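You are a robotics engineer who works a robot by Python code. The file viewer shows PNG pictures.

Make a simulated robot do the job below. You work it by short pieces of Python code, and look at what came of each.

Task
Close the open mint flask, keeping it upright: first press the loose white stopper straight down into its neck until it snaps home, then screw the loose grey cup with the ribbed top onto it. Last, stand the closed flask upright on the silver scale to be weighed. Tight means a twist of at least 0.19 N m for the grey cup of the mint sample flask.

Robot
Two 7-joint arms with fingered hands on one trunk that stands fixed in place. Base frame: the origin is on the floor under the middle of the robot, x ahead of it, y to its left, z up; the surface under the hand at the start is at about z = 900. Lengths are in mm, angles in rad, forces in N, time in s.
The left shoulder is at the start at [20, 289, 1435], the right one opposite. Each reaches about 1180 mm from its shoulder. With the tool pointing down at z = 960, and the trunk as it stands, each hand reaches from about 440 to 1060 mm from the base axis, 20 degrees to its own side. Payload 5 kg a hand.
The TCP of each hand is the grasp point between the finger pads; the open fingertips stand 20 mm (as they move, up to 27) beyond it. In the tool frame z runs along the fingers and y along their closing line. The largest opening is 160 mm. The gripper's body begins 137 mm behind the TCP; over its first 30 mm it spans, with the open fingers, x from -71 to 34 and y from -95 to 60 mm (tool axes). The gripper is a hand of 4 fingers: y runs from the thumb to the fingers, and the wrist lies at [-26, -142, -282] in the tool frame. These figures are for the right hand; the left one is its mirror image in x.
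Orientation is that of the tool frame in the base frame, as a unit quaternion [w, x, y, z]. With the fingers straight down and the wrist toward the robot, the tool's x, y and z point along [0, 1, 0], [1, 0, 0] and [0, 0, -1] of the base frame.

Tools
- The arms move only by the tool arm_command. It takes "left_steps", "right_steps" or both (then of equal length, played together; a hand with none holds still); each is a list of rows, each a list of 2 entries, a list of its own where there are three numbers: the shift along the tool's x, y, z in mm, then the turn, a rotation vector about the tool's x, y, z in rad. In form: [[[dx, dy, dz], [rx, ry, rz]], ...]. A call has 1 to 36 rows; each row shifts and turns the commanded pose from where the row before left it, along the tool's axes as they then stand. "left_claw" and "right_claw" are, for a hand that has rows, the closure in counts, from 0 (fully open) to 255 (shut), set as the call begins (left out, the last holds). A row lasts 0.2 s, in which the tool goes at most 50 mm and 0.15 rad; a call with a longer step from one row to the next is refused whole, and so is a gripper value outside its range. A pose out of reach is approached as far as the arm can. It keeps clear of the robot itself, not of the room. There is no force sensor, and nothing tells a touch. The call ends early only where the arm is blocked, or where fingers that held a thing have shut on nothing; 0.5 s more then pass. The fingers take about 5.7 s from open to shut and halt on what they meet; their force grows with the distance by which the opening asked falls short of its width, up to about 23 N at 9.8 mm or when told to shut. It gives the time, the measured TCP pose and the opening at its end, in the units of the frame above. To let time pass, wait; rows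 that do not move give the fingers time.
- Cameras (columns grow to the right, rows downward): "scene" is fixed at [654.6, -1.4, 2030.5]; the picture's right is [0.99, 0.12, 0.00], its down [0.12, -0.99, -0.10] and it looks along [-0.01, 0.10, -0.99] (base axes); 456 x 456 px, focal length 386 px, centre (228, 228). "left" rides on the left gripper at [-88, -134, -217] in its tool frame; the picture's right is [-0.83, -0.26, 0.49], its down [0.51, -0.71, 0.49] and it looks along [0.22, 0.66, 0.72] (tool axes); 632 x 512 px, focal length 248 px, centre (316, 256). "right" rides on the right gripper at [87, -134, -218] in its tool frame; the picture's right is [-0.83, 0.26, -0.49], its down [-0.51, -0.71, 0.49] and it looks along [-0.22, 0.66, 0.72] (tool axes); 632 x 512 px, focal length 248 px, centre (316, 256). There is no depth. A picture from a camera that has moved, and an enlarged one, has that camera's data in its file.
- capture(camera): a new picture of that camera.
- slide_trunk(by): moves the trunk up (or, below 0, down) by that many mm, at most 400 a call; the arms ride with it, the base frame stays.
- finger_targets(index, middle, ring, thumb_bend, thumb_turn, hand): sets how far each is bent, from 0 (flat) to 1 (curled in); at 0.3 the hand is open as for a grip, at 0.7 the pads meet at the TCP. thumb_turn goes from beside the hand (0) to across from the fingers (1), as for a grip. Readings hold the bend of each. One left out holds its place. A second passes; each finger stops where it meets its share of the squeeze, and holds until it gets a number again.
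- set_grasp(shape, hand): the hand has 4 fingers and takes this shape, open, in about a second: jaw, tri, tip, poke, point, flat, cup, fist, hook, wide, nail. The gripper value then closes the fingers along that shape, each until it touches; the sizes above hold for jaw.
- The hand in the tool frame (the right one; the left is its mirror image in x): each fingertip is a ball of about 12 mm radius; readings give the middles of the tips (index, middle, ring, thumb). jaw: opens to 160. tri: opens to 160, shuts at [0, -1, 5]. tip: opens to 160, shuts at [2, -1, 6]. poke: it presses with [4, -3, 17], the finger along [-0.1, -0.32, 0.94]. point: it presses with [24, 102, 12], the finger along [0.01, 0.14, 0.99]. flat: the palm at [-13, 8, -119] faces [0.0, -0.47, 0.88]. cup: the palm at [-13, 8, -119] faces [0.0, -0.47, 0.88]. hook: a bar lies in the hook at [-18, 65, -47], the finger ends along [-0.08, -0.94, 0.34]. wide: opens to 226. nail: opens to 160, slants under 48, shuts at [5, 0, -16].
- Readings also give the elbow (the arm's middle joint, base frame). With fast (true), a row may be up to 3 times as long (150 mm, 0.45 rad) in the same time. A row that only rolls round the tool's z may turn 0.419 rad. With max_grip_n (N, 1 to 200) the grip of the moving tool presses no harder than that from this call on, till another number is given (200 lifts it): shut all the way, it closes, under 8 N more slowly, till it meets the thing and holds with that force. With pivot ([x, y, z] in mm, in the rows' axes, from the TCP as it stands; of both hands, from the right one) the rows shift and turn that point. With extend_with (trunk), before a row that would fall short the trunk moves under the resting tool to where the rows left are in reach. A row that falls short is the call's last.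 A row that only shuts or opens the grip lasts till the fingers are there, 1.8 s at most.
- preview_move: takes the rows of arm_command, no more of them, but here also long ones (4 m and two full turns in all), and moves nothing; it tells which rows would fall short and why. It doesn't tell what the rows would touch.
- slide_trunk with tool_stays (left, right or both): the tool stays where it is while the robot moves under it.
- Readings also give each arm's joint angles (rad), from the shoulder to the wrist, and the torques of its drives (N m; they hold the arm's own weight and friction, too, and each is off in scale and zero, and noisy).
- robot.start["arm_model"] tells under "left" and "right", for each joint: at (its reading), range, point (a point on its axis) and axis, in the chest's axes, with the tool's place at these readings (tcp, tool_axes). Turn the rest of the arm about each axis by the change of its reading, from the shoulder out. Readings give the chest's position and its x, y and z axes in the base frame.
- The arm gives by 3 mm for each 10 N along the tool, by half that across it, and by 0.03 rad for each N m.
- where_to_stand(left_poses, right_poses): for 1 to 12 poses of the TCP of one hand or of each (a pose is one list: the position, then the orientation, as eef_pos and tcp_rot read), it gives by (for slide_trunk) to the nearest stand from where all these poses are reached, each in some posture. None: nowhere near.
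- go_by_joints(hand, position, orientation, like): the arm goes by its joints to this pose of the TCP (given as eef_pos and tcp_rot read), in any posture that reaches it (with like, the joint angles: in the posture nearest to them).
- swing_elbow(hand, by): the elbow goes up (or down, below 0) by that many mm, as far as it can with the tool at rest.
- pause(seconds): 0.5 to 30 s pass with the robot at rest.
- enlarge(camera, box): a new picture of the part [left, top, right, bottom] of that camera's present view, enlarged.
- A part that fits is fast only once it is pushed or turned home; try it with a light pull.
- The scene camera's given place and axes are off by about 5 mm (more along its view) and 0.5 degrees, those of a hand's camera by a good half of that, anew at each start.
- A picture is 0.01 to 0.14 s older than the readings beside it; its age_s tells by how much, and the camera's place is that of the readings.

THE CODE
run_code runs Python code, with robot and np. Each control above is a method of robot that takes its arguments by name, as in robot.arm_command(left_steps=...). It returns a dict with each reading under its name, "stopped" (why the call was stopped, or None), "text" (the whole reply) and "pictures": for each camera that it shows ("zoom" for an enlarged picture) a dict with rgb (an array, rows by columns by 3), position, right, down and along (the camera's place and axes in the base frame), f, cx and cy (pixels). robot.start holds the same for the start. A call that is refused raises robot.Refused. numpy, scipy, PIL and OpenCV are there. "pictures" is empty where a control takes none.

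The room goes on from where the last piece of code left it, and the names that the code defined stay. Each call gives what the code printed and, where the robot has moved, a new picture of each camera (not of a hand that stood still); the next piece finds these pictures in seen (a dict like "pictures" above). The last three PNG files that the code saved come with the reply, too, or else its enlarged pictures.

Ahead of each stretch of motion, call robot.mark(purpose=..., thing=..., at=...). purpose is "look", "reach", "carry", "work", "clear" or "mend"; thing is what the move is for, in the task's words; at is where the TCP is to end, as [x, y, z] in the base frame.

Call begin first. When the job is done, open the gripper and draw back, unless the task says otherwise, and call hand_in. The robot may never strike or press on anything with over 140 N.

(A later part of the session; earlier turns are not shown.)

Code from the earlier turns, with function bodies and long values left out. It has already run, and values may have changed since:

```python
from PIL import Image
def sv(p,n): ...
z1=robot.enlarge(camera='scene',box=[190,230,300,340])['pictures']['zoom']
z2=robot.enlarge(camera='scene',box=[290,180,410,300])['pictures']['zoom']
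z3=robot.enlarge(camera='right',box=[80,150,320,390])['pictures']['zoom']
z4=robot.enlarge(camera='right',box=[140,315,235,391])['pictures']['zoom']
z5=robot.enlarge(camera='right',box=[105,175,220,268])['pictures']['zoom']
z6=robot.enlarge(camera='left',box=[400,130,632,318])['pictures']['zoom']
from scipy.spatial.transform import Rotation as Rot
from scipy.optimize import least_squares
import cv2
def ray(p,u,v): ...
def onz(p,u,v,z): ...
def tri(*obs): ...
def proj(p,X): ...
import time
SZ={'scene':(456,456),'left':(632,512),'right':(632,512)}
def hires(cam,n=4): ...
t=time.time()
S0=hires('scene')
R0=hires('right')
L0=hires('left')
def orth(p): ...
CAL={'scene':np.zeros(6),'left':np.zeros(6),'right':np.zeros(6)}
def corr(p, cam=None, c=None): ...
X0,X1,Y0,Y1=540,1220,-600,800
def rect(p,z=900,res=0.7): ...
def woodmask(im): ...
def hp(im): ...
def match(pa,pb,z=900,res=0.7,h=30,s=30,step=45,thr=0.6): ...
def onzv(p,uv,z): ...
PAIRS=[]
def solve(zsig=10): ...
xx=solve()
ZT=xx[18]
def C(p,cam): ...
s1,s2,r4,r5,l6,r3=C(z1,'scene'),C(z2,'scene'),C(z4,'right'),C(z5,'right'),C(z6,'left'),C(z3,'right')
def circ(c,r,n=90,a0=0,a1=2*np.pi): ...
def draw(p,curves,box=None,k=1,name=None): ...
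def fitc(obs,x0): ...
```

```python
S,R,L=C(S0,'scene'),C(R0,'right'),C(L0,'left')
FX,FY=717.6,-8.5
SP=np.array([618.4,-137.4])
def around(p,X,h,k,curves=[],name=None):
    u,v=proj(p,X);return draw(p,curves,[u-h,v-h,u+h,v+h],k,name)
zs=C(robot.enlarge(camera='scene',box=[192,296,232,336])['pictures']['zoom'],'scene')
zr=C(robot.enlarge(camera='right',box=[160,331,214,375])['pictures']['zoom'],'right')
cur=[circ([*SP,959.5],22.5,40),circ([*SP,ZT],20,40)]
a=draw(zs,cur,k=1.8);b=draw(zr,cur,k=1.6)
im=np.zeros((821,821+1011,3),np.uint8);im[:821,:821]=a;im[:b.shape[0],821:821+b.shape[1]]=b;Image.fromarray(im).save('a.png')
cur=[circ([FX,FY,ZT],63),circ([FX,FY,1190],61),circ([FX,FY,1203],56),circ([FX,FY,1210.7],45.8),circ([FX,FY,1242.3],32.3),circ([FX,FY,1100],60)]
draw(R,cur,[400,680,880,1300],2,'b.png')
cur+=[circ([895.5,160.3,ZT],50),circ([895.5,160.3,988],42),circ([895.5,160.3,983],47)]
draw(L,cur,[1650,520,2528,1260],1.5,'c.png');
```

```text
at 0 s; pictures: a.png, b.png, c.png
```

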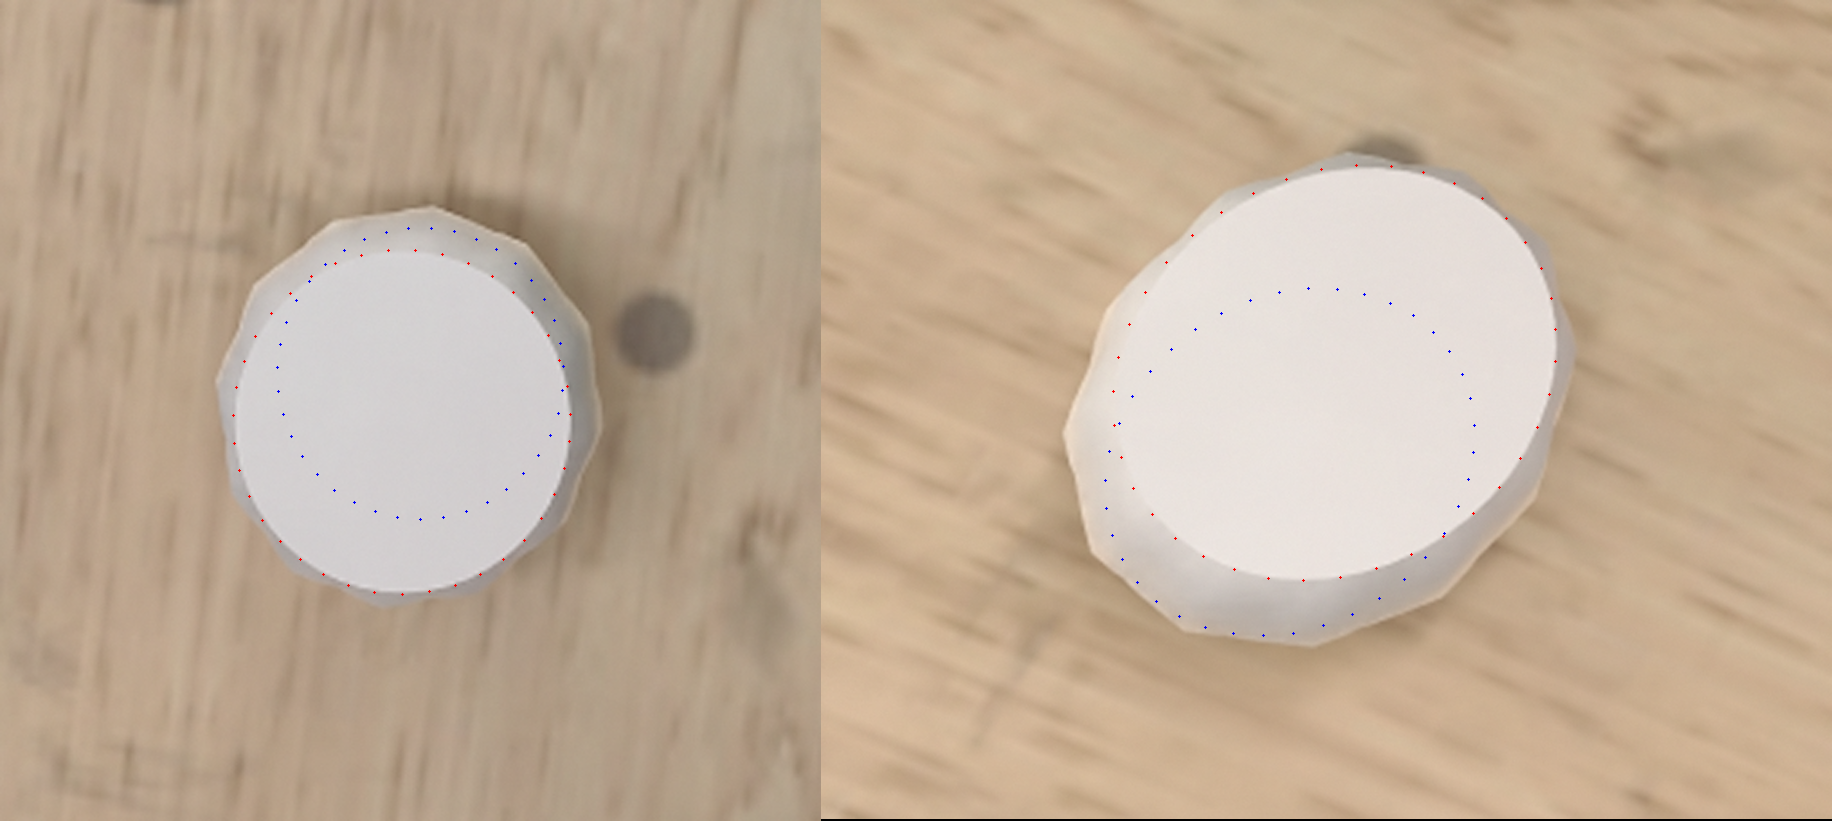

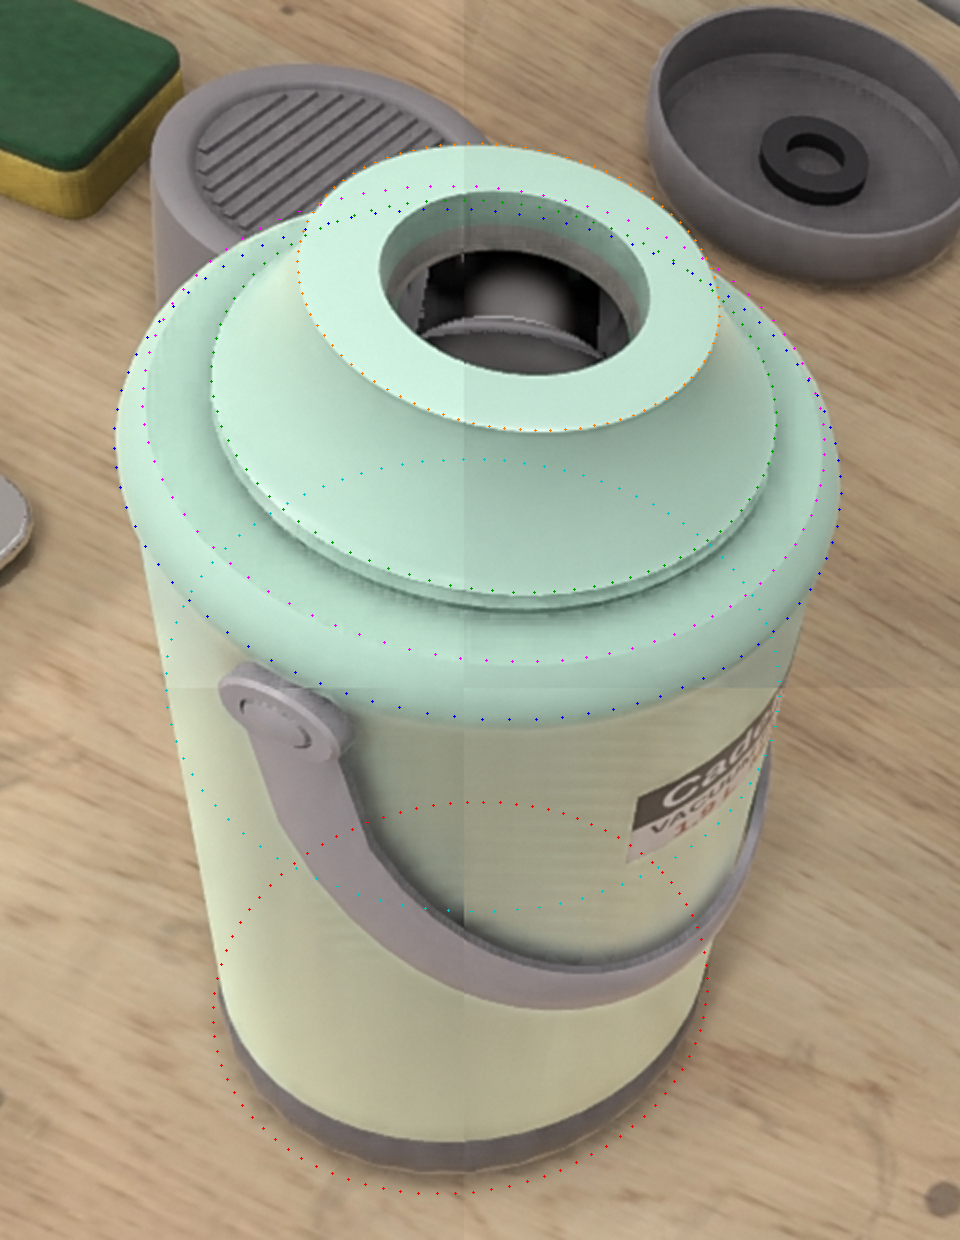

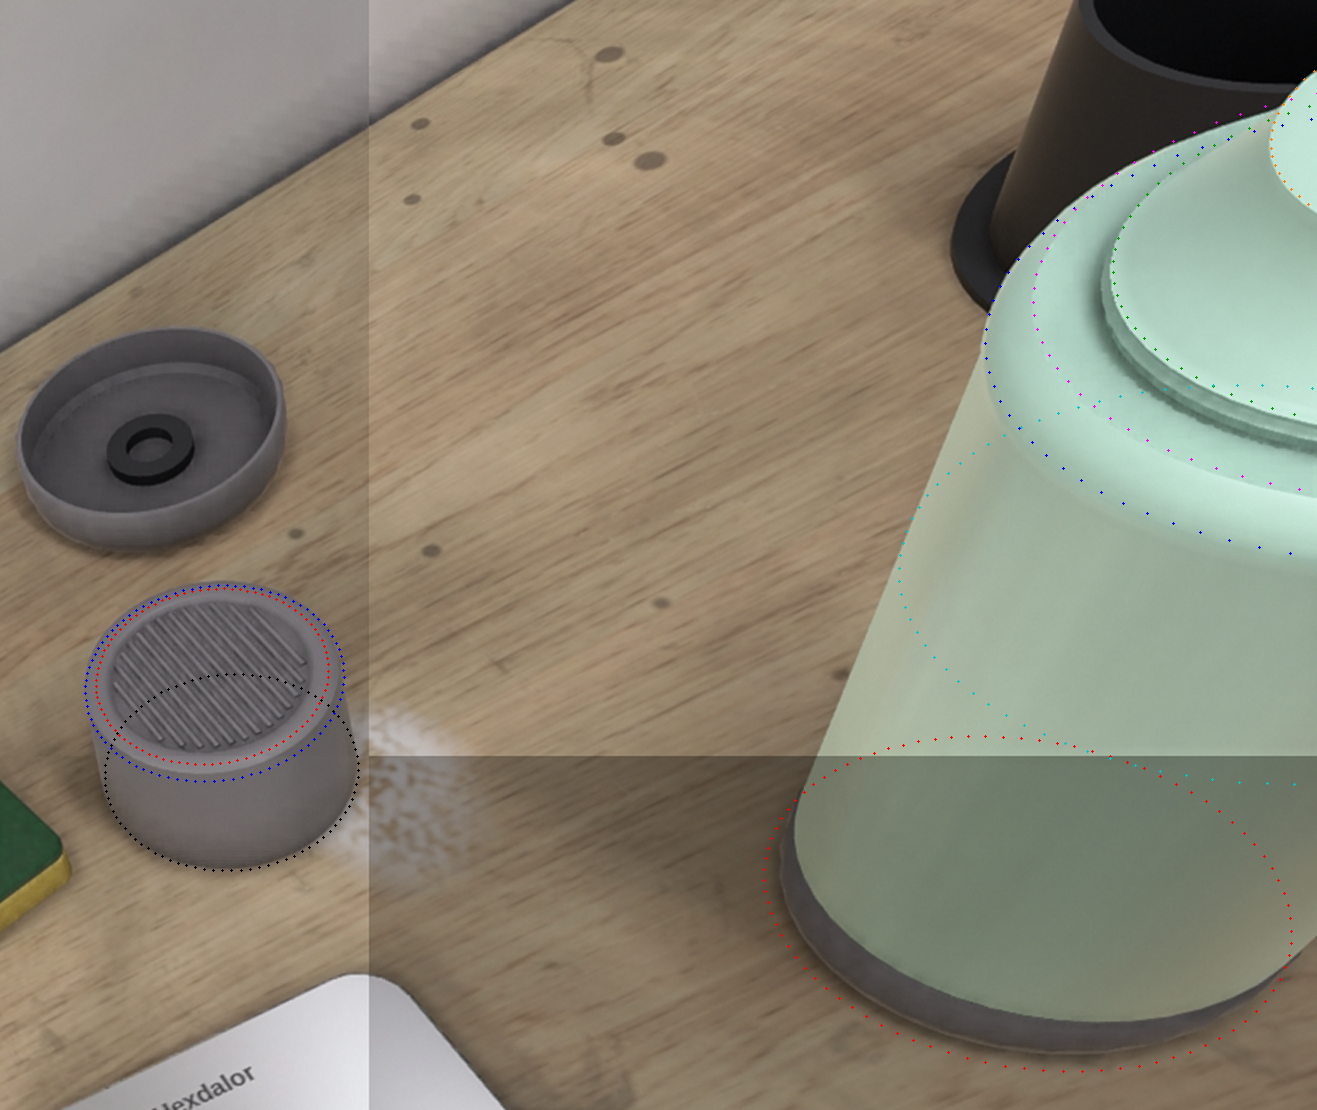

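```python
a=np.array([(433,207),(526,243),(587,324),(601,423),(565,520),(380,604),(290,570),(230,485),(217,385),(253,290),(332,222)])/1.8
b=(np.array([(1064,436),(1089,551),(1182,630),(1313,647),(1443,598),(1537,493),(1574,361),(1548,242),(1350,152),(1108,307)])-[821,0])/1.6
print(fitc([(zs,a),(zr,b)],[620,-140,940,25]))
k=2528/2143
print('T',tri((S,868,792.5),(L,1799.5*k,1287*k),(R,26*k,992*k)))
print('disp',tri((S,865,678),(L,1634*k,1322*k)),tri((S,889,761),(L,1739*k,1283*k)))
for uv in [(880,608),(1130,634),(1151,660),(1134,835),(1110,859),(857,830),(836,803),(857,630),(897,681),(889,761),(868,792.5)]: print(onz(S,*uv,925))
print('pink top',tri((S,1035,1660),(R,1125*k,935*k)))
for uv in [(985,1375)]: print(onz(S,*uv,907))
print(fitc([(S,[(985,1375),(940,1386),(1035,1393)]),(R,np.array([(795,1135),(860,1217),(812,1190),(810,1085)])*k)],[740,-260,907,60]))
print('black',fitc([(S,[(1183,1510),(1369,1510),(1276,1414),(1276,1606)]),(R,np.array([(914,875),(965,828),(1020,853),(925,912)])*k)],[930,-260,1007,60]))
print('wall',onz(S,1680,900,907),onz(S,1635,1560,907),'edge',onz(S,790,900,907),onz(S,715,1520,907))
```

```text
(array([ 618.549, -137.438,  943.487,   26.662]), np.float64(1.0498581710779575))
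T (array([592.5, 195.2, 926.3]), [0.1, 0.1, 0.3])
disp (array([592.4, 276.2, 957.2]), [11.1, 11.1]) (array([604.3, 219.7, 926.8]), [0.6, 0.6])
[584.848 332.848 925.   ]
[769.224 334.267 925.   ]
[786.453 316.645 925.   ]
[787.23  186.564 925.   ]
[771.802 167.159 925.   ]
[587.692 167.225 925.   ]
[570.187 185.136 925.   ]
[570.02  314.491 925.   ]
[603.645 279.905 925.   ]
[604.785 220.259 925.   ]
[592.351 195.459 925.   ]
pink top (array([ 739.2, -272.1, 1270.2]), [4.0, 4.0])
[ 723.623 -208.22   907.   ]
(array([ 727.957, -266.959,  927.645,   62.397]), np.float64(1.2132465249285431))
black (array([ 907.183, -246.315, 1026.662,   58.185]), np.float64(0.7154136956234538))
wall [1189.966  187.499  907.   ] [1189.783 -280.673  907.   ] edge [543.976 112.775 907.   ] [ 545.685 -329.618  907.   ]
at 0 s; pictures: none, as the robot has not moved
```

```python
def q2R(q): return Rot.from_quat([q[1],q[2],q[3],q[0]]).as_matrix()
def R2q(M):
    q=Rot.from_matrix(M).as_quat();return [float(q[3]),float(q[0]),float(q[1]),float(q[2])]
st=robot.start;last=st
def pose(h,r=None):
    r=r or last;return np.array(r[h+'_eef_pos'],float),q2R(r[h+'_tcp_rot'])
def intool(h,X,r=None):
    p,M=pose(h,r);return (np.asarray(X)-p)@M
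k=2528/2143
for n,a,b in [('DIP',(1280,270),(1037,797)),('PIP',(1268,227),(990,752)),('thIP',(912,201),(1161,1295)),('thwheel',(948,155),(1066,1149)),('knuckle',(1240,130),(872,665))]:
    X,e=tri((S,*a),(L,b[0]*k,b[1]*k));print(n,intool('left',X),e)
def oncyl(p,u,v,c,r):
    o,d=ray(p,u,v);oo=o[:2]-c;A=d[:2]@d[:2];B=2*oo@d[:2];Cc=oo@oo-r*r
    t=(-B-np.sqrt(B*B-4*A*Cc))/2/A;X=o+t*d;return round(np.degrees(np.arctan2(X[1]-c[1],X[0]-c[0]))),round(X[2])
for u,v in [(275,720),(290,840),(360,835),(380,935),(420,900),(480,995),(490,945),(570,1008),(590,968),(660,985),(680,938)]:
    print((u,v),oncyl(R,400+u/2,680+v/2,np.array([FX,FY]),63))
def Rdown(yaw):
    return Rot.from_euler('z',yaw,degrees=True).as_matrix()@np.array([[0,1,0],[1,0,0],[0,0,-1.]])
def RsideL(yaw):
    a=np.radians(yaw);z=np.array([np.cos(a),np.sin(a),0]);x=np.array([0,0,-1.]);return np.stack([x,np.cross(z,x),z],1)
CMD={h:pose(h) for h in('left','right')}
def rows_from(p0,M0,path):
    rows=[]
    for p,M in path:
        rows.append([[float(v) for v in M0.T@(p-p0)],[float(v) for v in Rot.from_matrix(M0.T@M).as_rotvec()]]);p0,M0=p,M
    return rows
def prev(h,wps):
    r=robot.preview_move(**{h+'_steps':rows_from(*CMD[h],[(np.array(p,float),M) for p,M in wps])});print(r['text']);return r
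Ml=RsideL(-70)
r=prev('left',[(np.array([FX,FY,1110])-150*Ml[:,2],Ml),([FX,FY,1110],Ml),([FX,FY,1150],Ml),([690,250,1150],Ml),([690,250,1129],Ml),(np.array([690,250,1129])-130*Ml[:,2],Ml)]);print(r.keys())
r=prev('right',[([580,-140,1300],Rdown(10)),([*SP,965],Rdown(15)),([*SP,1320],Rdown(15)),([FX,FY,1320],Rdown(15)),([FX,FY,1260],Rdown(15)),([FX,FY,1320],Rdown(15)),([895,160,1200],Rdown(-10)),([895,160,970],Rdown(-10)),([895,160,1340],Rdown(-10)),([FX,FY,1340],Rdown(90))]+[([FX,FY,1280],Rdown(a)) for a in (100,120,140,160,180)])
```

```text
DIP [-25.731  78.769 -21.775] [0.1, 0.1]
PIP [-28.885  65.115 -60.351] [0.2, 0.2]
thIP [-19.249 -87.349 -34.449] [0.2, 0.2]
thwheel [-28.621 -71.621 -85.258] [0.7, 0.7]
knuckle [ -28.871   40.329 -121.216] [1.2, 1.2]
(275, 720) (179, 1172)
(290, 840) (180, 1121)
(360, 835) (-168, 1137)
(380, 935) (-165, 1089)
(420, 900) (-158, 1111)
(480, 995) (-147, 1059)
(490, 945) (-146, 1088)
(570, 1008) (-130, 1041)
(590, 968) (-127, 1064)
(660, 985) (-108, 1026)
(680, 938) (-105, 1052)
every row is in reach
left fingertips at the last pose, as now bent (base frame): [[731.0, 398.0, 1142.0], [732.0, 397.0, 1112.0], [731.0, 403.0, 1083.0], [557.0, 337.0, 1130.0]]
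dict_keys(['stopped', 'text', 'every row is in reach', 'left fingertips at the last pose, as now bent (base frame)', 'pictures'])
right hand would fall short: row 8, 9, 14, 15 (row 8: joint 2 at its end (1 is at the shoulder); short by 36.0 mm and 0.0 rad; no clear posture reaches the last pose from here; it does with the tool turned by [0.0, -0.524, 0.0] rad about the base axes; with extend_with the robot looks for a place from which the rows are in reach)
right fingertips at the last pose, as now bent (base frame): [[626.0, -21.0, 1276.0], [625.0, 9.0, 1275.0], [624.0, 38.0, 1281.0], [810.0, -10.0, 1279.0]]
at 0 s; pictures: scene
```

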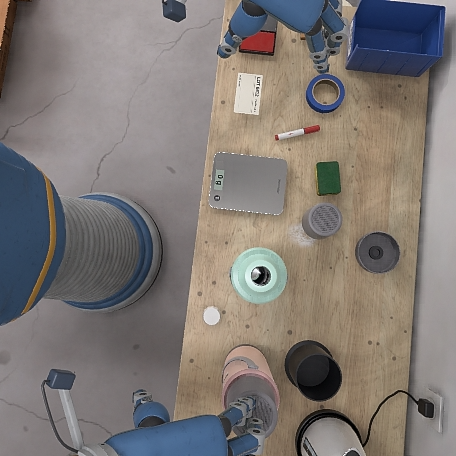

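```python
AM=st['arm_model']
def fk(h,q,r=None,dz=0):
    r=r or last;m=AM[h];Cp=np.array(r['chest position'])+[0,0,dz];CA=np.array(r['chest axes']).T
    Rr=np.eye(3);t=np.zeros(3);pts=[];axs=[]
    for i in range(7):
        p=np.array(m['point'][i]);a=np.array(m['axis'][i]);a=a/np.linalg.norm(a)
        pts.append(Cp+CA@(Rr@p+t));axs.append(CA@Rr@a)
        Ri=Rot.from_rotvec(a*(q[i]-m['at'][i])).as_matrix()
        t=t+Rr@(p-Ri@p);Rr=Rr@Ri
    return Cp+CA@(Rr@np.array(m['tcp'])+t),CA@Rr@np.array(m['tool_axes']).T,np.array(pts),np.array(axs)
def jac(h,q,r=None):
    p,M,pts,axs=fk(h,q,r);return np.vstack([np.cross(axs,p-pts).T/1000,axs.T])
def ik(h,p,M,q0,dz=0,w=3):
    rg=np.array(AM[h]['range']);q0=np.clip(q0,rg[:,0]+.021,rg[:,1]-.021)
    def res(q):
        pp,MM,_,_=fk(h,q,dz=dz);return np.r_[pp-p,300*Rot.from_matrix(M.T@MM).as_rotvec(),w*(q-q0)]
    s=least_squares(res,q0,bounds=(rg[:,0]+.02,rg[:,1]-.02),max_nfev=40);return s.x,np.linalg.norm(s.fun[:6])
for h in('left','right'):
    p,M,pts,_=fk(h,st[h+'_joint angles']);print(p,st[h+'_eef_pos'],intool(h,pts[5]),intool(h,pts[6]))
def walk(h,wps,dz=0):
    q=np.array(last[h+'_joint angles']);p0,M0=pose(h)
    for p,M in wps:
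        p=np.array(p,float);rv=Rot.from_matrix(M0.T@M).as_rotvec()
        for s in (.33,.66,1): q,e=ik(h,p0+s*(p-p0),M0@Rot.from_rotvec(rv*s).as_matrix(),q,dz)
        _,_,pts,_=fk(h,q,dz=dz);print(p.round(),q.round(2),round(e,1),'elb',pts[3].round(),'w6',pts[5].round(),'w7',pts[6].round());p0,M0=p,M
def RsideR(yaw):
    a=np.radians(yaw);z=np.array([np.cos(a),np.sin(a),0]);x=np.array([0,0,1.]);return np.stack([x,np.cross(z,x),z],1)
W=[([580,-140,1300],Rdown(10)),([*SP,965],Rdown(15)),([*SP,1320],Rdown(15)),([FX,FY,1260],Rdown(15)),([895,160,1300],Rdown(15)),([895,160,975],Rdown(15))]
walk('right',W);prev('right',W)
W=[([895,160,1200],Rdown(-30)),([895,160,970],Rdown(-30)),([895,160,1330],Rdown(-10))]+[([FX,FY,1275],Rdown(a)) for a in (0,20,40,60,20,-20,-60,-90,-120,-140,-160)]
walk('left',W);prev('left',W)
Mr=RsideR(45)
W=[([FX,FY,1320],Rdown(15)),([560,-100,1300],Rdown(15)),(np.array([FX,FY,1140])-150*Mr[:,2],Mr),([FX,FY,1140],Mr),([FX,FY,1180],Mr),([690,250,1180],RsideR(60)),([690,250,1160],RsideR(60))]
walk('right',W);prev('right',W)
W=[(np.array([FX,FY,1110])-150*Ml[:,2],Ml),([FX,FY,1110],Ml),([690,250,1150],Ml)]
walk('left',W)
```

```text
[ 684.879  397.967 1357.378] [693.6, 399.4, 1351.5] [  24.187 -153.262 -286.908] [  24.334 -119.839 -243.171]
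[ 614.887 -239.093 1358.613] [621.7, -236.8, 1354.1] [ -28.975 -152.403 -284.776] [ -28.918 -118.826 -241.257]
[ 580. -140. 1300.] [ 2.93 -0.06  0.22  2.18 -0.21 -0.1   0.26] 0.0 elb [ 148. -255. 1864.] w6 [ 444. -191. 1582.] w7 [ 477. -185. 1538.]
[ 618. -137.  965.] [ 2.17 -0.23  0.05  2.03 -0.18  0.54  0.18] 0.0 elb [ 399. -184. 1651.] w6 [ 488. -200. 1247.] w7 [ 520. -191. 1203.]
[ 618. -137. 1320.] [ 2.87  0.03  0.23  2.06 -0.25 -0.18  0.16] 0.0 elb [ 174. -292. 1856.] w6 [ 488. -200. 1602.] w7 [ 520. -191. 1558.]
[ 718.   -8. 1260.] [ 2.6  -0.22  0.29  1.71 -0.17 -0.21  0.26] 0.0 elb [ 273. -181. 1789.] w6 [ 587.  -71. 1542.] w7 [ 619.  -62. 1498.]
[ 895.  160. 1300.] [ 2.   -0.38  0.44  0.49 -0.47 -0.88  0.37] 0.3 elb [ 405. -109. 1579.] w6 [ 764.   97. 1582.] w7 [ 796.  106. 1538.]
[895. 160. 975.] [ 1.52 -0.38  0.52  0.39 -0.94 -0.6   0.56] 0.2 elb [ 426. -107. 1383.] w6 [ 764.   97. 1257.] w7 [ 796.  106. 1213.]
every row is in reach
right fingertips at the last pose, as now bent (base frame): [[981.0, 193.0, 973.0], [990.0, 165.0, 972.0], [998.0, 137.0, 978.0], [806.0, 135.0, 974.0]]
[ 895.  160. 1200.] [ 2.12  0.18  0.41  1.11 -0.22 -0.49 -0.41] 0.0 elb [ 415.  356. 1638.] w6 [ 785.  254. 1482.] w7 [ 813.  238. 1438.]
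[895. 160. 970.] [ 1.77  0.18  0.46  1.01 -0.25 -0.27 -0.51] 0.0 elb [ 461.  353. 1490.] w6 [ 785.  254. 1252.] w7 [ 813.  238. 1208.]
[ 895.  160. 1330.] [ 2.34 -0.02  0.16  1.13 -0.1  -0.57 -0.01] 0.0 elb [ 365.  274. 1722.] w6 [ 759.  211. 1612.] w7 [ 792.  205. 1568.]
[ 718.   -8. 1275.] [ 2.66 -0.38  0.26  1.67 -0.25 -0.32  0.69] 0.1 elb [ 242.  114. 1784.] w6 [ 575.   18. 1557.] w7 [ 608.   18. 1513.]
[ 718.   -8. 1275.] [ 2.62 -0.38  0.36  1.59 -0.66 -0.6   1.37] 0.0 elb [ 253.  111. 1775.] w6 [ 575.  -32. 1557.] w7 [ 606.  -21. 1513.]
[ 718.   -8. 1275.] [ 2.53 -0.38  0.43  1.45 -0.74 -0.93  1.71] 0.0 elb [ 280.  109. 1754.] w6 [ 591.  -80. 1557.] w7 [ 617.  -59. 1513.]
[ 718.   -8. 1275.] [ 2.41 -0.38  0.49  1.25 -0.76 -1.26  1.96] 0.0 elb [ 316.  107. 1719.] w6 [ 623. -119. 1557.] w7 [ 640.  -90. 1513.]
[ 718.   -8. 1275.] [ 2.52 -0.18  0.56  1.59 -1.07 -0.78  1.62] 0.0 elb [ 299.  190. 1772.] w6 [ 575.  -33. 1557.] w7 [ 606.  -21. 1513.]
[ 718.   -8. 1275.] [ 2.42  0.13  0.69  1.68 -1.25 -0.52  0.97] 0.0 elb [ 336.  326. 1751.] w6 [ 593.   65. 1557.] w7 [ 624.   54. 1513.]
[ 718.   -8. 1275.] [ 2.05  0.41  1.12  1.49 -1.01 -0.75 -0.16] 0.0 elb [ 402.  439. 1617.] w6 [ 669.  128. 1557.] w7 [ 686.   99. 1513.]
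[ 718.   -8. 1275.] [ 1.85  0.35  1.37  1.19 -0.81 -1.12 -0.87] 0.0 elb [ 437.  412. 1547.] w6 [ 744.  134. 1557.] w7 [ 744.  101. 1513.]
[ 718.   -8. 1275.] [ 1.76  0.14  1.47  0.78 -0.74 -1.57 -1.44] 0.0 elb [ 460.  317. 1517.] w6 [ 812.  102. 1557.] w7 [ 795.   73. 1513.]
[ 718.   -8. 1275.] [ 1.73 -0.15  1.45  0.23 -0.78 -1.95 -1.9 ] 0.4 elb [ 452.  187. 1501.] w6 [ 843.   63. 1557.] w7 [ 818.   42. 1513.]
[ 718.   -8. 1275.] [ 1.85 -0.23  0.57  0.3  -0.02 -1.99 -2.3 ] 23.3 elb [ 442.  167. 1526.] w6 [ 831.   27. 1560.] w7 [ 802.   15. 1515.]
left hand would fall short: row 14 (row 14: joint 6 at its end (1 is at the shoulder); short by 1.0 mm and 0.314 rad; no clear posture reaches the last pose from here; it does with the tool turned by [0.175, -0.489, 0.0] rad about the base axes; with extend_with the robot looks for a place from which the rows are in reach)
left fingertips at the last pose, as now bent (base frame): [[626.0, -30.0, 1271.0], [635.0, -59.0, 1270.0], [644.0, -86.0, 1276.0], [803.0, 22.0, 1273.0]]
[ 718.   -8. 1320.] [ 2.68 -0.25  0.25  1.67  0.11 -0.32  0.02] 0.0 elb [ 241. -171. 1807.] w6 [ 587.  -71. 1602.] w7 [ 619.  -62. 1558.]
[ 560. -100. 1300.] [ 2.95 -0.08  0.28  2.2  -0.01 -0.09  0.05] 0.2 elb [ 139. -244. 1865.] w6 [ 429. -163. 1582.] w7 [ 461. -154. 1538.]
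[ 612. -115. 1140.] [ 1.58  0.48  0.55  2.23 -0.53  1.83  0.77] 0.0 elb [ 425. -479. 1410.] w6 [ 311. -213. 1114.] w7 [ 366. -206. 1114.]
[ 718.   -8. 1140.] [ 1.56  0.3   0.74  1.94 -0.33  1.64  0.76] 0.0 elb [ 454. -399. 1405.] w6 [ 418. -107. 1114.] w7 [ 472.  -99. 1114.]
[ 718.   -8. 1180.] [ 1.63  0.32  0.77  2.01 -0.29  1.63  0.72] 0.0 elb [ 452. -409. 1435.] w6 [ 418. -107. 1154.] w7 [ 472.  -99. 1154.]
[ 690.  250. 1180.] [ 1.56 -0.04  0.9   1.72 -0.23  1.44  0.67] 0.0 elb [ 466. -245. 1411.] w6 [ 426.   77. 1154.] w7 [ 476.   99. 1154.]
[ 690.  250. 1160.] [ 1.53 -0.05  0.88  1.69 -0.25  1.44  0.68] 0.0 elb [ 464. -241. 1396.] w6 [ 426.   77. 1134.] w7 [ 476.   99. 1134.]
every row is in reach
right fingertips at the last pose, as now bent (base frame): [[771.0, 208.0, 1173.0], [773.0, 208.0, 1143.0], [771.0, 203.0, 1114.0], [611.0, 298.0, 1161.0]]
[ 666.  132. 1110.] [ 1.47  0.87  0.78  1.93 -1.16  0.98  0.97] 0.1 elb [ 322.  616. 1379.] w6 [ 436.  349. 1084.] w7 [ 482.  319. 1084.]
[ 718.   -8. 1110.] [ 1.42  0.58  0.9   1.8  -0.9   1.02  0.84] 0.0 elb [ 402.  510. 1354.] w6 [ 487.  208. 1084.] w7 [ 533.  178. 1084.]
[ 690.  250. 1150.] [ 1.62  1.07  0.71  1.87 -1.4   0.83  1.26] 0.0 elb [ 255.  671. 1420.] w6 [ 460.  466. 1124.] w7 [ 506.  436. 1124.]
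at 0 s; pictures: scene
```

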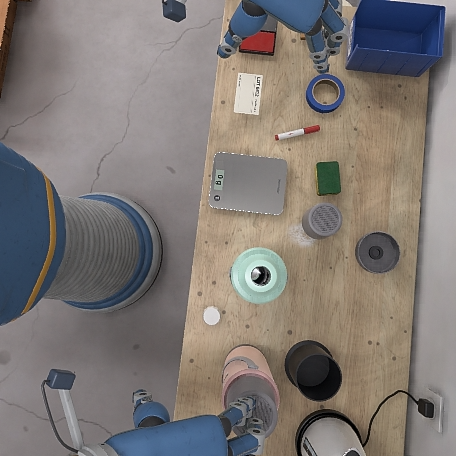

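```python
from math import comb
def fitxy(obs,z,r,x0):
    s=least_squares(lambda x:np.concatenate([np.linalg.norm(onzv(p,np.array(uv,float),z)[:,:2]-x,axis=1)-r for p,uv in obs]),x0);return s.x,np.abs(s.fun).max()
print(fitxy([(S,[(985,1375),(940,1386),(1035,1393)]),(R,np.array([(795,1135),(860,1217),(812,1190)])*k)],911,59,[730,-265]))
def bez(ctrl,s):
    pts=[(np.array(p,float),M) for p,M in ctrl]
    while len(pts)>1:
        pts=[(a[0]+s*(b[0]-a[0]),a[1]@Rot.from_rotvec(s*Rot.from_matrix(a[1].T@b[1]).as_rotvec()).as_matrix()) for a,b in zip(pts[:-1],pts[1:])]
    return pts[0]
def path(h,segs,n,ramp=0.25,start=None):
    # segs: list of Bezier pieces, each a list of (pos,R) control poses
    cur=start or CMD[h];ctr=[]
    for sg in segs: ctr.append([cur]+list(sg));cur=sg[-1]
    ev=lambda u:bez(ctr[min(int(u),len(ctr)-1)],u-min(int(u),len(ctr)-1))
    us=np.linspace(0,len(ctr),40*len(ctr)+1);P=[ev(u) for u in us]
    d=np.r_[0,np.cumsum([1e-9+np.hypot(np.linalg.norm(b[0]-a[0])/50,Rot.from_matrix(a[1].T@b[1]).magnitude()/0.15) for a,b in zip(P[:-1],P[1:])])]
    t=(np.arange(n)+.5)/n;v=np.minimum(1,np.minimum(t,1-t)/ramp);s=np.cumsum(v)/v.sum()
    return [ev(np.interp(x*d[-1],d,us)) for x in s]
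def handsph(h,w):
    t=w/2+12;f=(92-t)/80;Sx=[]
    for x in (12,-19,-48):
        ch=np.array([[x,t,12,13],[x,79-55*f,-20,15],[x,65-30*f,-58,16],[x,40,-118,22]])
        for a,b in zip(ch[:-1],ch[1:]): Sx+=[a,(a+b)/2]
        Sx.append(ch[-1])
        for s in (.25,.5,.75,1): Sx.append([x*0.95,40-120*s,-125-85*s,30+6*s])
    ch=np.array([[0,-t,10,14],[2,-87+52*f,-34,20],[5,-65+22*f,-85,29],[5,-45,-135,32]])
    for a,b in zip(ch[:-1],ch[1:]): Sx+=[a,(a+b)/2]
    Sx+=[ch[-1],[-26,-108,-238,55],[-26,-142,-282,60],[90,-140,-225,32],[50,-125,-228,25]]
    Sx=np.array(Sx,float)
    if h=='left': Sx[:,0]*=-1
    return Sx
OBS={'mint':(FX,FY,65,1205),'neck':(FX,FY,42,1243),'pink':(730,-267,65,1207),'pinkcup':(730,-267,51,1290),'black':(907,-246,72,1030)}
def clear(h,P,ws,skip=()):
    out={}
    for i,(p,M) in enumerate(P):
        Sx=handsph(h,ws[i] if np.ndim(ws) else ws);X=p+Sx[:,:3]@M.T
        for n,(x,y,r,zt) in OBS.items():
            if n in skip: continue
            a=np.hypot(X[:,0]-x,X[:,1]-y)-r;b=X[:,2]-zt
            d=np.where((a>0)&(b>0),np.hypot(a,b),np.maximum(a,b))-Sx[:,3]
            if n not in out or d.min()<out[n][0]: out[n]=(round(float(d.min())),i,int(d.argmin()))
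    return out
def claw(w): return int(round(255*(1-w/160)))
def show(r):
    print('t',r.get('clock'),'stopped',r['stopped'])
    for h in('left','right'):
        p,M=pose(h,r);print(h,p,'err',(p-CMD[h][0]).round(1),(Rot.from_matrix(M@CMD[h][1].T).as_rotvec()*1000).round(),'w',r[h+'_width'],'tips',r[h+'_fingertips'],'\n   q',r[h+'_joint angles'],'tau',r[h+'_joint torques'])
    print('chest',r['chest position'])
def steps(h,P):
    rows=rows_from(*CMD[h],P);return max(np.linalg.norm(a) for a,b in rows).round(1),max(np.linalg.norm(b) for a,b in rows).round(3)
def go(left=None,right=None,**kw):
    global last
    for h,P in(('left',left),('right',right)):
        if P is not None: kw[h+'_steps']=rows_from(*CMD[h],P)
    r=robot.arm_command(**kw)
    for h,P in(('left',left),('right',right)):
        if P is not None: CMD[h]=P[-1]
    last=r;show(r);return r
CUP=np.array([895.5,160.3])
MR=Rdown(20);ML=Rdown(-50)
gR=np.r_[SP,0]-MR@[-3,-1,0];gL=np.r_[CUP,0]-ML@[9,-1,0]
Z=lambda z:np.array([0,0,z],float)
PR=path('right',[[([590,-140,1354],Rdown(14)),(gR+[-12,0,1290],MR),(gR+Z(1180),MR),(gR+Z(1005),MR)]],18)
PL=path('left',[[(gL+Z(1230),ML),(gL+Z(1030),ML)]],18)
print(steps('right',PR),steps('left',PL))
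print(clear('right',PR,np.maximum(85,160-5.6*np.arange(18))),clear('left',PL,160))
print(robot.preview_move(left_steps=rows_from(*CMD['left'],PL),right_steps=rows_from(*CMD['right'],PR))['text'])
```

```text
(array([ 728.948, -266.63 ]), np.float64(1.5274485869352858))
(np.float64(32.7), np.float64(0.065)) (np.float64(39.6), np.float64(0.081))
{'mint': (27, 10, 0), 'neck': (50, 10, 0), 'pink': (30, 17, 28), 'pinkcup': (26, 4, 22), 'black': (151, 17, 24)} {'mint': (123, 17, 42), 'neck': (138, 17, 42), 'pink': (323, 16, 0), 'pinkcup': (337, 16, 0), 'black': (238, 16, 0)}
every row is in reach
left fingertips at the last pose, as now bent (base frame): [[937.0, 76.0, 1026.0], [961.0, 95.0, 1025.0], [984.0, 113.0, 1031.0], [827.0, 224.0, 1028.0]]
right fingertips at the last pose, as now bent (base frame): [[701.0, -94.0, 1001.0], [712.0, -122.0, 1000.0], [723.0, -148.0, 1006.0], [532.0, -167.0, 1002.0]]
at 0 s; pictures: scene
```

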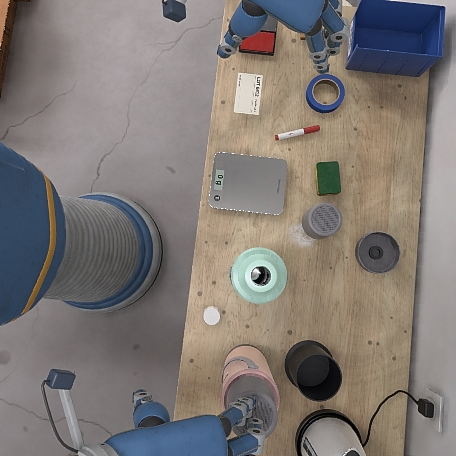

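```python
def mark(purpose,thing,p): robot.mark(purpose=purpose,thing=thing,at=[round(float(v),1) for v in p])
mark('reach','white stopper (right hand) and grey cup (left hand)',PR[-1][0])
r=go(left=PL,right=PR,left_claw=claw(122),right_claw=claw(78));print(r['text'])
```

```text
t 4.8 stopped None
left [ 890.3  152.6 1030.5] err [ 1.1 -1.1  0.5] [-1. -3.  2.] w 121.8 tips [[-9.5, 72.9, 7.9], [19.6, 74.6, 6.2], [48.5, 74.2, -0.9], [0.0, -74.4, 5.5]] 
   q [1.777, 0.29, 0.689, 0.96, -0.305, -0.546, -0.887] tau [68.06, 2.84, 20.61, -11.33, 0.78, 2.52, -0.48]
right [ 620.3 -136.2 1005.3] err [ 2.  -2.   0.3] [ 2. -4. -1.] w 77.2 tips [[9.7, 51.1, 6.9], [-19.5, 51.0, 5.6], [-47.8, 52.6, -0.3], [0.6, -53.1, 4.8]] 
   q [2.274, -0.187, 0.072, 2.096, -0.304, 0.513, 0.178] tau [41.84, 9.27, -1.27, -9.87, 0.03, 3.76, 0.18]
chest [12.6, 1.8, 1433.1]
clock: 4.8
left_eef_pos: [890.3, 152.6, 1030.5]
left_tcp_rot: [0.001, 0.939, 0.343, 0.001]
left_width: 121.8
left_shape: jaw
left_bend: [0.4, 0.39, 0.4, 0.4, 0.99]
left_fingertips: [[-9.5, 72.9, 7.9], [19.6, 74.6, 6.2], [48.5, 74.2, -0.9], [0.0, -74.4, 5.5]]
left_joint angles: [1.777, 0.29, 0.689, 0.96, -0.305, -0.546, -0.887]
left_joint torques: [68.06, 2.84, 20.61, -11.33, 0.78, 2.52, -0.48]
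left_elbow: [450.5, 397.3, 1497.3]
right_eef_pos: [620.3, -136.2, 1005.3]
right_tcp_rot: [0.001, 0.574, 0.819, 0.002]
right_width: 77.2
right_shape: jaw
right_bend: [0.51, 0.51, 0.5, 0.51, 1.0]
right_fingertips: [[9.7, 51.1, 6.9], [-19.5, 51.0, 5.6], [-47.8, 52.6, -0.3], [0.6, -53.1, 4.8]]
right_joint angles: [2.274, -0.187, 0.072, 2.096, -0.304, 0.513, 0.178]
right_joint torques: [41.84, 9.27, -1.27, -9.87, 0.03, 3.76, 0.18]
right_elbow: [378.5, -204.0, 1693.2]
left joints allow a turn about the tool's z of: [0.349, -1.047]
right joints allow a turn about the tool's z of: [0.524, -0.524]
trunk travel left (down, up): [-437.0, 253.0]
chest position: [12.6, 1.8, 1433.1]
chest axes: [[1.0, 0.0, -0.0091], [0.0, 1.0, -0.0009], [0.0091, 0.0009, 1.0]]
at 5 s; pictures: scene, right, left
```

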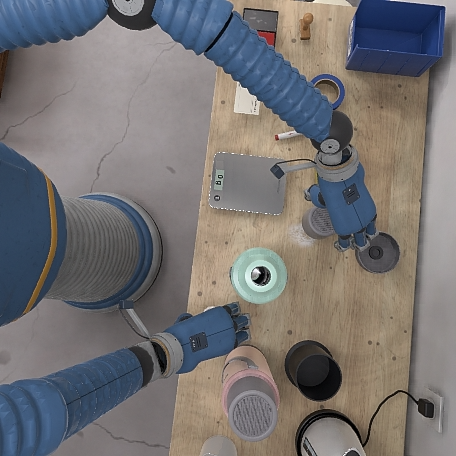

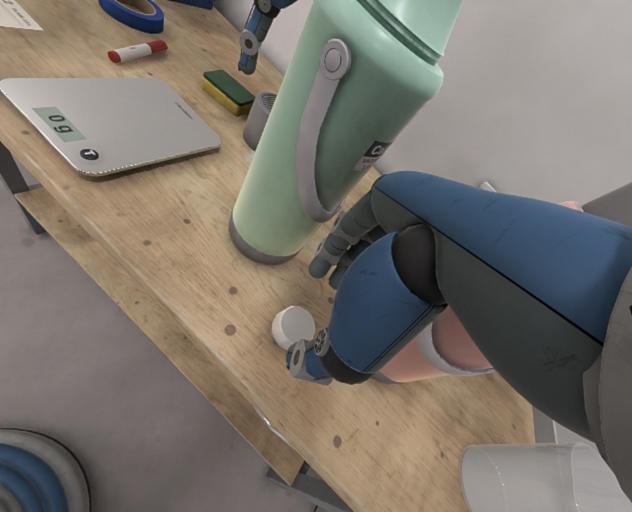

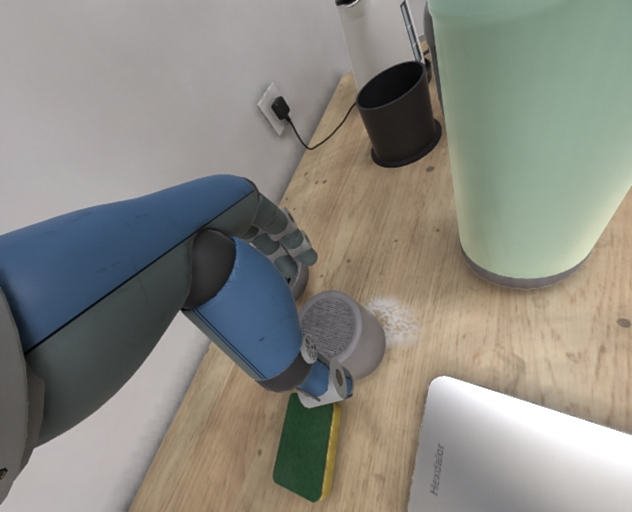

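```python
def hires(cam,n=2):
    W,H=SZ[cam];out=np.zeros((H*n,W*n,3),np.uint8)
    for i in range(n):
        for j in range(n):
            z=robot.enlarge(camera=cam,box=[W//n*i,H//n*j,W//n*(i+1),H//n*(j+1)])['pictures']['zoom']
            if i==0 and j==0: q=dict(z)
            out[H*j:H*(j+1),W*i:W*(i+1)]=z['rgb']
    q['rgb']=out;return q
def addview(cam,n=2):
    p=hires(cam,n);m=match(C(S0,'scene'),C(p,cam),z=ZT,s=14);print(cam,len(m));PAIRS.append((cam,p,m));return p
R1=addview('right');L1=addview('left');xx=solve();ZT=xx[18]
def zoomat(cam,X,kk=5,p=None):
    p=C(p or robot.capture(camera=cam)['pictures'][cam],cam);u,v=proj(p,X);W,H=SZ[cam];w,h=W/kk,H/kk
    l=int(np.clip(u-w/2,0,W-w));t=int(np.clip(v-h/2,0,H-h))
    return robot.enlarge(camera=cam,box=[l,t,l+int(w),t+int(h)])['pictures']['zoom']
zr1=zoomat('right',[*SP,945],6);zl1=zoomat('left',[*CUP,960],4);zr1b=zoomat('right',[FX,FY,1200],3.5)
sv(zr1,'a.png');sv(zl1,'b.png');sv(zr1b,'c.png')
```

```text
right 103
left 120
right 217 med 0.03790300891205334 e [ 0.057 -0.048  0.394] [-0.135  0.668  0.797]
left 230 med 0.043178666032304136 e [-0.184 -0.035  0.08 ] [0.935 0.615 0.027]
right 103 med 0.0681470541689464 e [-0.002  0.068 -0.362] [-0.175 -0.874 -0.487]
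left 120 med 0.042777930196781 e [ 0.179  0.011 -0.051] [-1.399 -0.581  0.122]
scene [ 3.311 -4.056 -4.57 ] [-2.583 -6.105  4.733] sd [0.657 0.792 1.553] [0.55  0.505 1.944]
right [1.773 0.644 3.191] [-3.801 -2.534  3.818] sd [0.827 0.839 1.171] [1.175 1.172 1.513]
left [-0.17  -0.776  2.965] [-5.694  0.424  1.821] sd [0.825 0.911 1.232] [1.18  1.178 1.517]
z 900.1141520369025 1.5456139743038844
at 5 s; pictures: a.png, b.png, c.png
```

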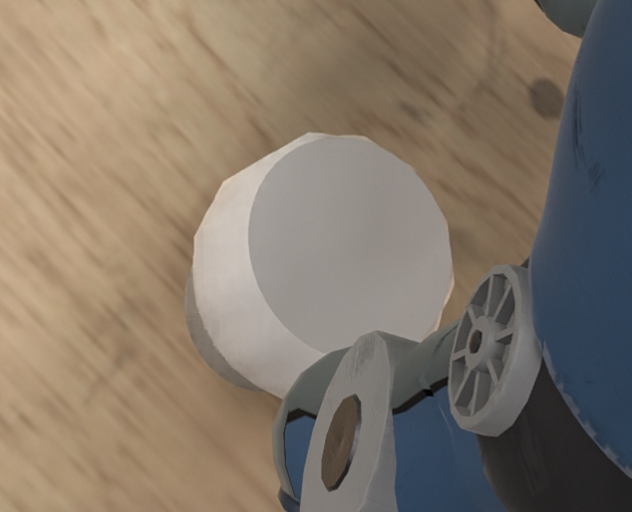

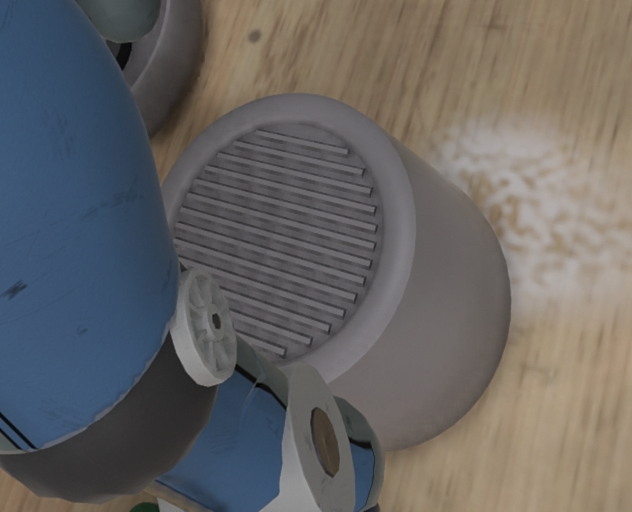

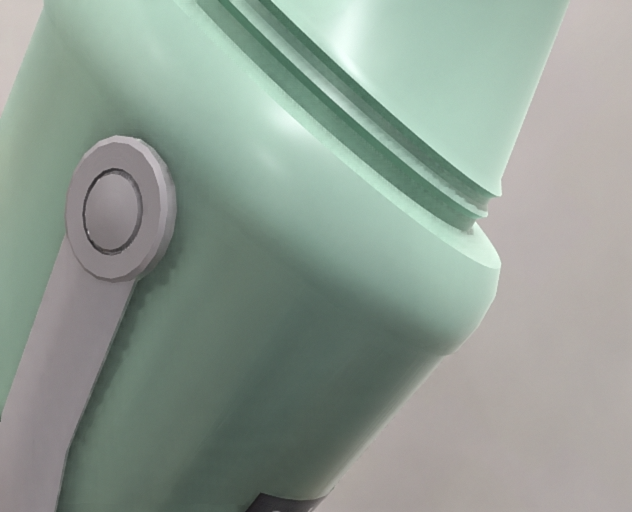

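```python
xx=solve(zsig=1);ZT=xx[18]
def CV(p,k): cam=PAIRS[k][0];return corr(p,c=CAL[cam]+xx[19+6*k:25+6*k])
s1,s2,r4,r5,l6=C(z1,'scene'),C(z2,'scene'),CV(z4,0),CV(z5,0),CV(z6,1)
S,R,L=C(S0,'scene'),CV(R0,0),CV(L0,1);ra=CV(zr1,2);la=CV(zl1,3);rb=CV(zr1b,2)
m=fitc([(s1,[(251.5,191),(336,191),(293.5,148.5),(293.5,233.5)]),(r5,[(233,160),(419,175),(315,104),(338,231)])],[720,0,1240,20]);print('mouth',m)
FX,FY,NZ=m[0][:3]
print('neck outer',fitc([(s1,[(228,191),(359.5,191),(293.5,125),(293.5,257.5)]),(r5,[(178,155),(467,182),(300,72),(345,270)])],[720,0,1240,20]))
m=fitc([(s1,[(55,359),(124,359),(89.5,324),(89.5,393.5)]),(r4,[(237,257),(395,230),(328,168),(303,317)]),(ra,[(249,235),(335,137),(450,262),(290,332),(270,170)])],[620,-140,940,20]);print('stopper top',m)
SP=m[0][:2];SZT=m[0][2]
m=fitc([(s2,[(84.5,149),(185.5,149),(135,99),(135,199.5)]),(l6,[(83,312),(176,302),(130,271),(128,342)]),(la,[(384,225),(293,121),(340,330),(200,170),(358,155)])],[900,160,990,20]);print('cup ribs',m)
CUP=m[0][:2]
print('cup bottom',fitc([(s2,[(45,163),(105,226),(62,208)]),(la,[(511,300),(480,390),(420,442),(500,250)]),(l6,[(140,392),(195,350),(100,380)])],[900,160,900,50]))
draw(ra,[circ([*SP,SZT],22.5,50),circ([*SP,SZT-17],26,50),circ([*SP,ZT],19,50)],k=1.5,name='a.png')
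draw(la,[circ([*CUP,ZT],50),circ([*CUP,983],42),circ([*CUP,978],46.5)],k=1.5,name='b.png')
draw(rb,[circ([FX,FY,NZ-31.5],45.8),circ([FX,FY,NZ-41],55),circ([FX,FY,NZ-52],61)],k=1.5,name='c.png');
def axisrz(p,u,v,c):
    o,d=ray(p,u,v);t=-(o[:2]-c)@d[:2]/(d[:2]@d[:2]);X=o+t*d;return round(float(np.linalg.norm(X[:2]-c)),1),round(float(X[2]),1)
for uv in [(569,1),(502,178),(501,195),(488,203),(487,215),(476,224),(490,243),(500,265),(497,290),(470,337),(445,355),(333,480)]: print(uv,axisrz(rb,*uv,np.array([FX,FY])))
```

```text
right 217 med 0.037906267208654754 e [ 0.058 -0.049  0.392] [-0.135  0.669  0.797]
left 230 med 0.04318431465294026 e [-0.184 -0.037  0.079] [0.936 0.615 0.027]
right 103 med 0.068159388654351 e [-0.003  0.07  -0.36 ] [-0.175 -0.874 -0.486]
left 120 med 0.04278141947816749 e [ 0.179  0.014 -0.049] [-1.4   -0.581  0.122]
scene [ 3.316 -4.05  -4.508] [-2.584 -6.104  4.737] sd [0.652 0.786 1.195] [0.549 0.505 1.943]
right [1.741 0.679 3.245] [-3.802 -2.531  3.821] sd [0.645 0.619 0.789] [1.174 1.171 1.512]
left [-0.141 -0.741  3.021] [-5.692  0.426  1.823] sd [0.682 0.715 0.834] [1.18  1.178 1.516]
z 900.0338604834461 0.8425691368312235
mouth (array([ 721.273,   -9.566, 1238.657,   20.891]), np.float64(0.09531181041212378))
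neck outer (array([ 721.362,   -9.67 , 1237.928,   32.532]), np.float64(0.15622163130865374))
stopper top (array([ 621.221, -139.505,  952.152,   22.647]), np.float64(0.3830077975517341))
cup ribs (array([901.798, 160.661, 980.973,  36.911]), np.float64(1.3607653947366032))
cup bottom (array([900.557, 159.404, 902.803,  49.236]), np.float64(1.6357108632147117))
(569, 1) (32.8, 1232.2)
(502, 178) (43.9, 1207.3)
(501, 195) (46.1, 1205.2)
(488, 203) (44.9, 1202.8)
(487, 215) (46.4, 1201.3)
(476, 224) (45.7, 1198.9)
(490, 243) (50.9, 1198.3)
(500, 265) (55.8, 1196.8)
(497, 290) (59.0, 1193.4)
(470, 337) (61.4, 1183.9)
(445, 355) (59.7, 1178.0)
(333, 480) (58.7, 1141.0)
at 5 s; pictures: a.png, b.png, c.png
```

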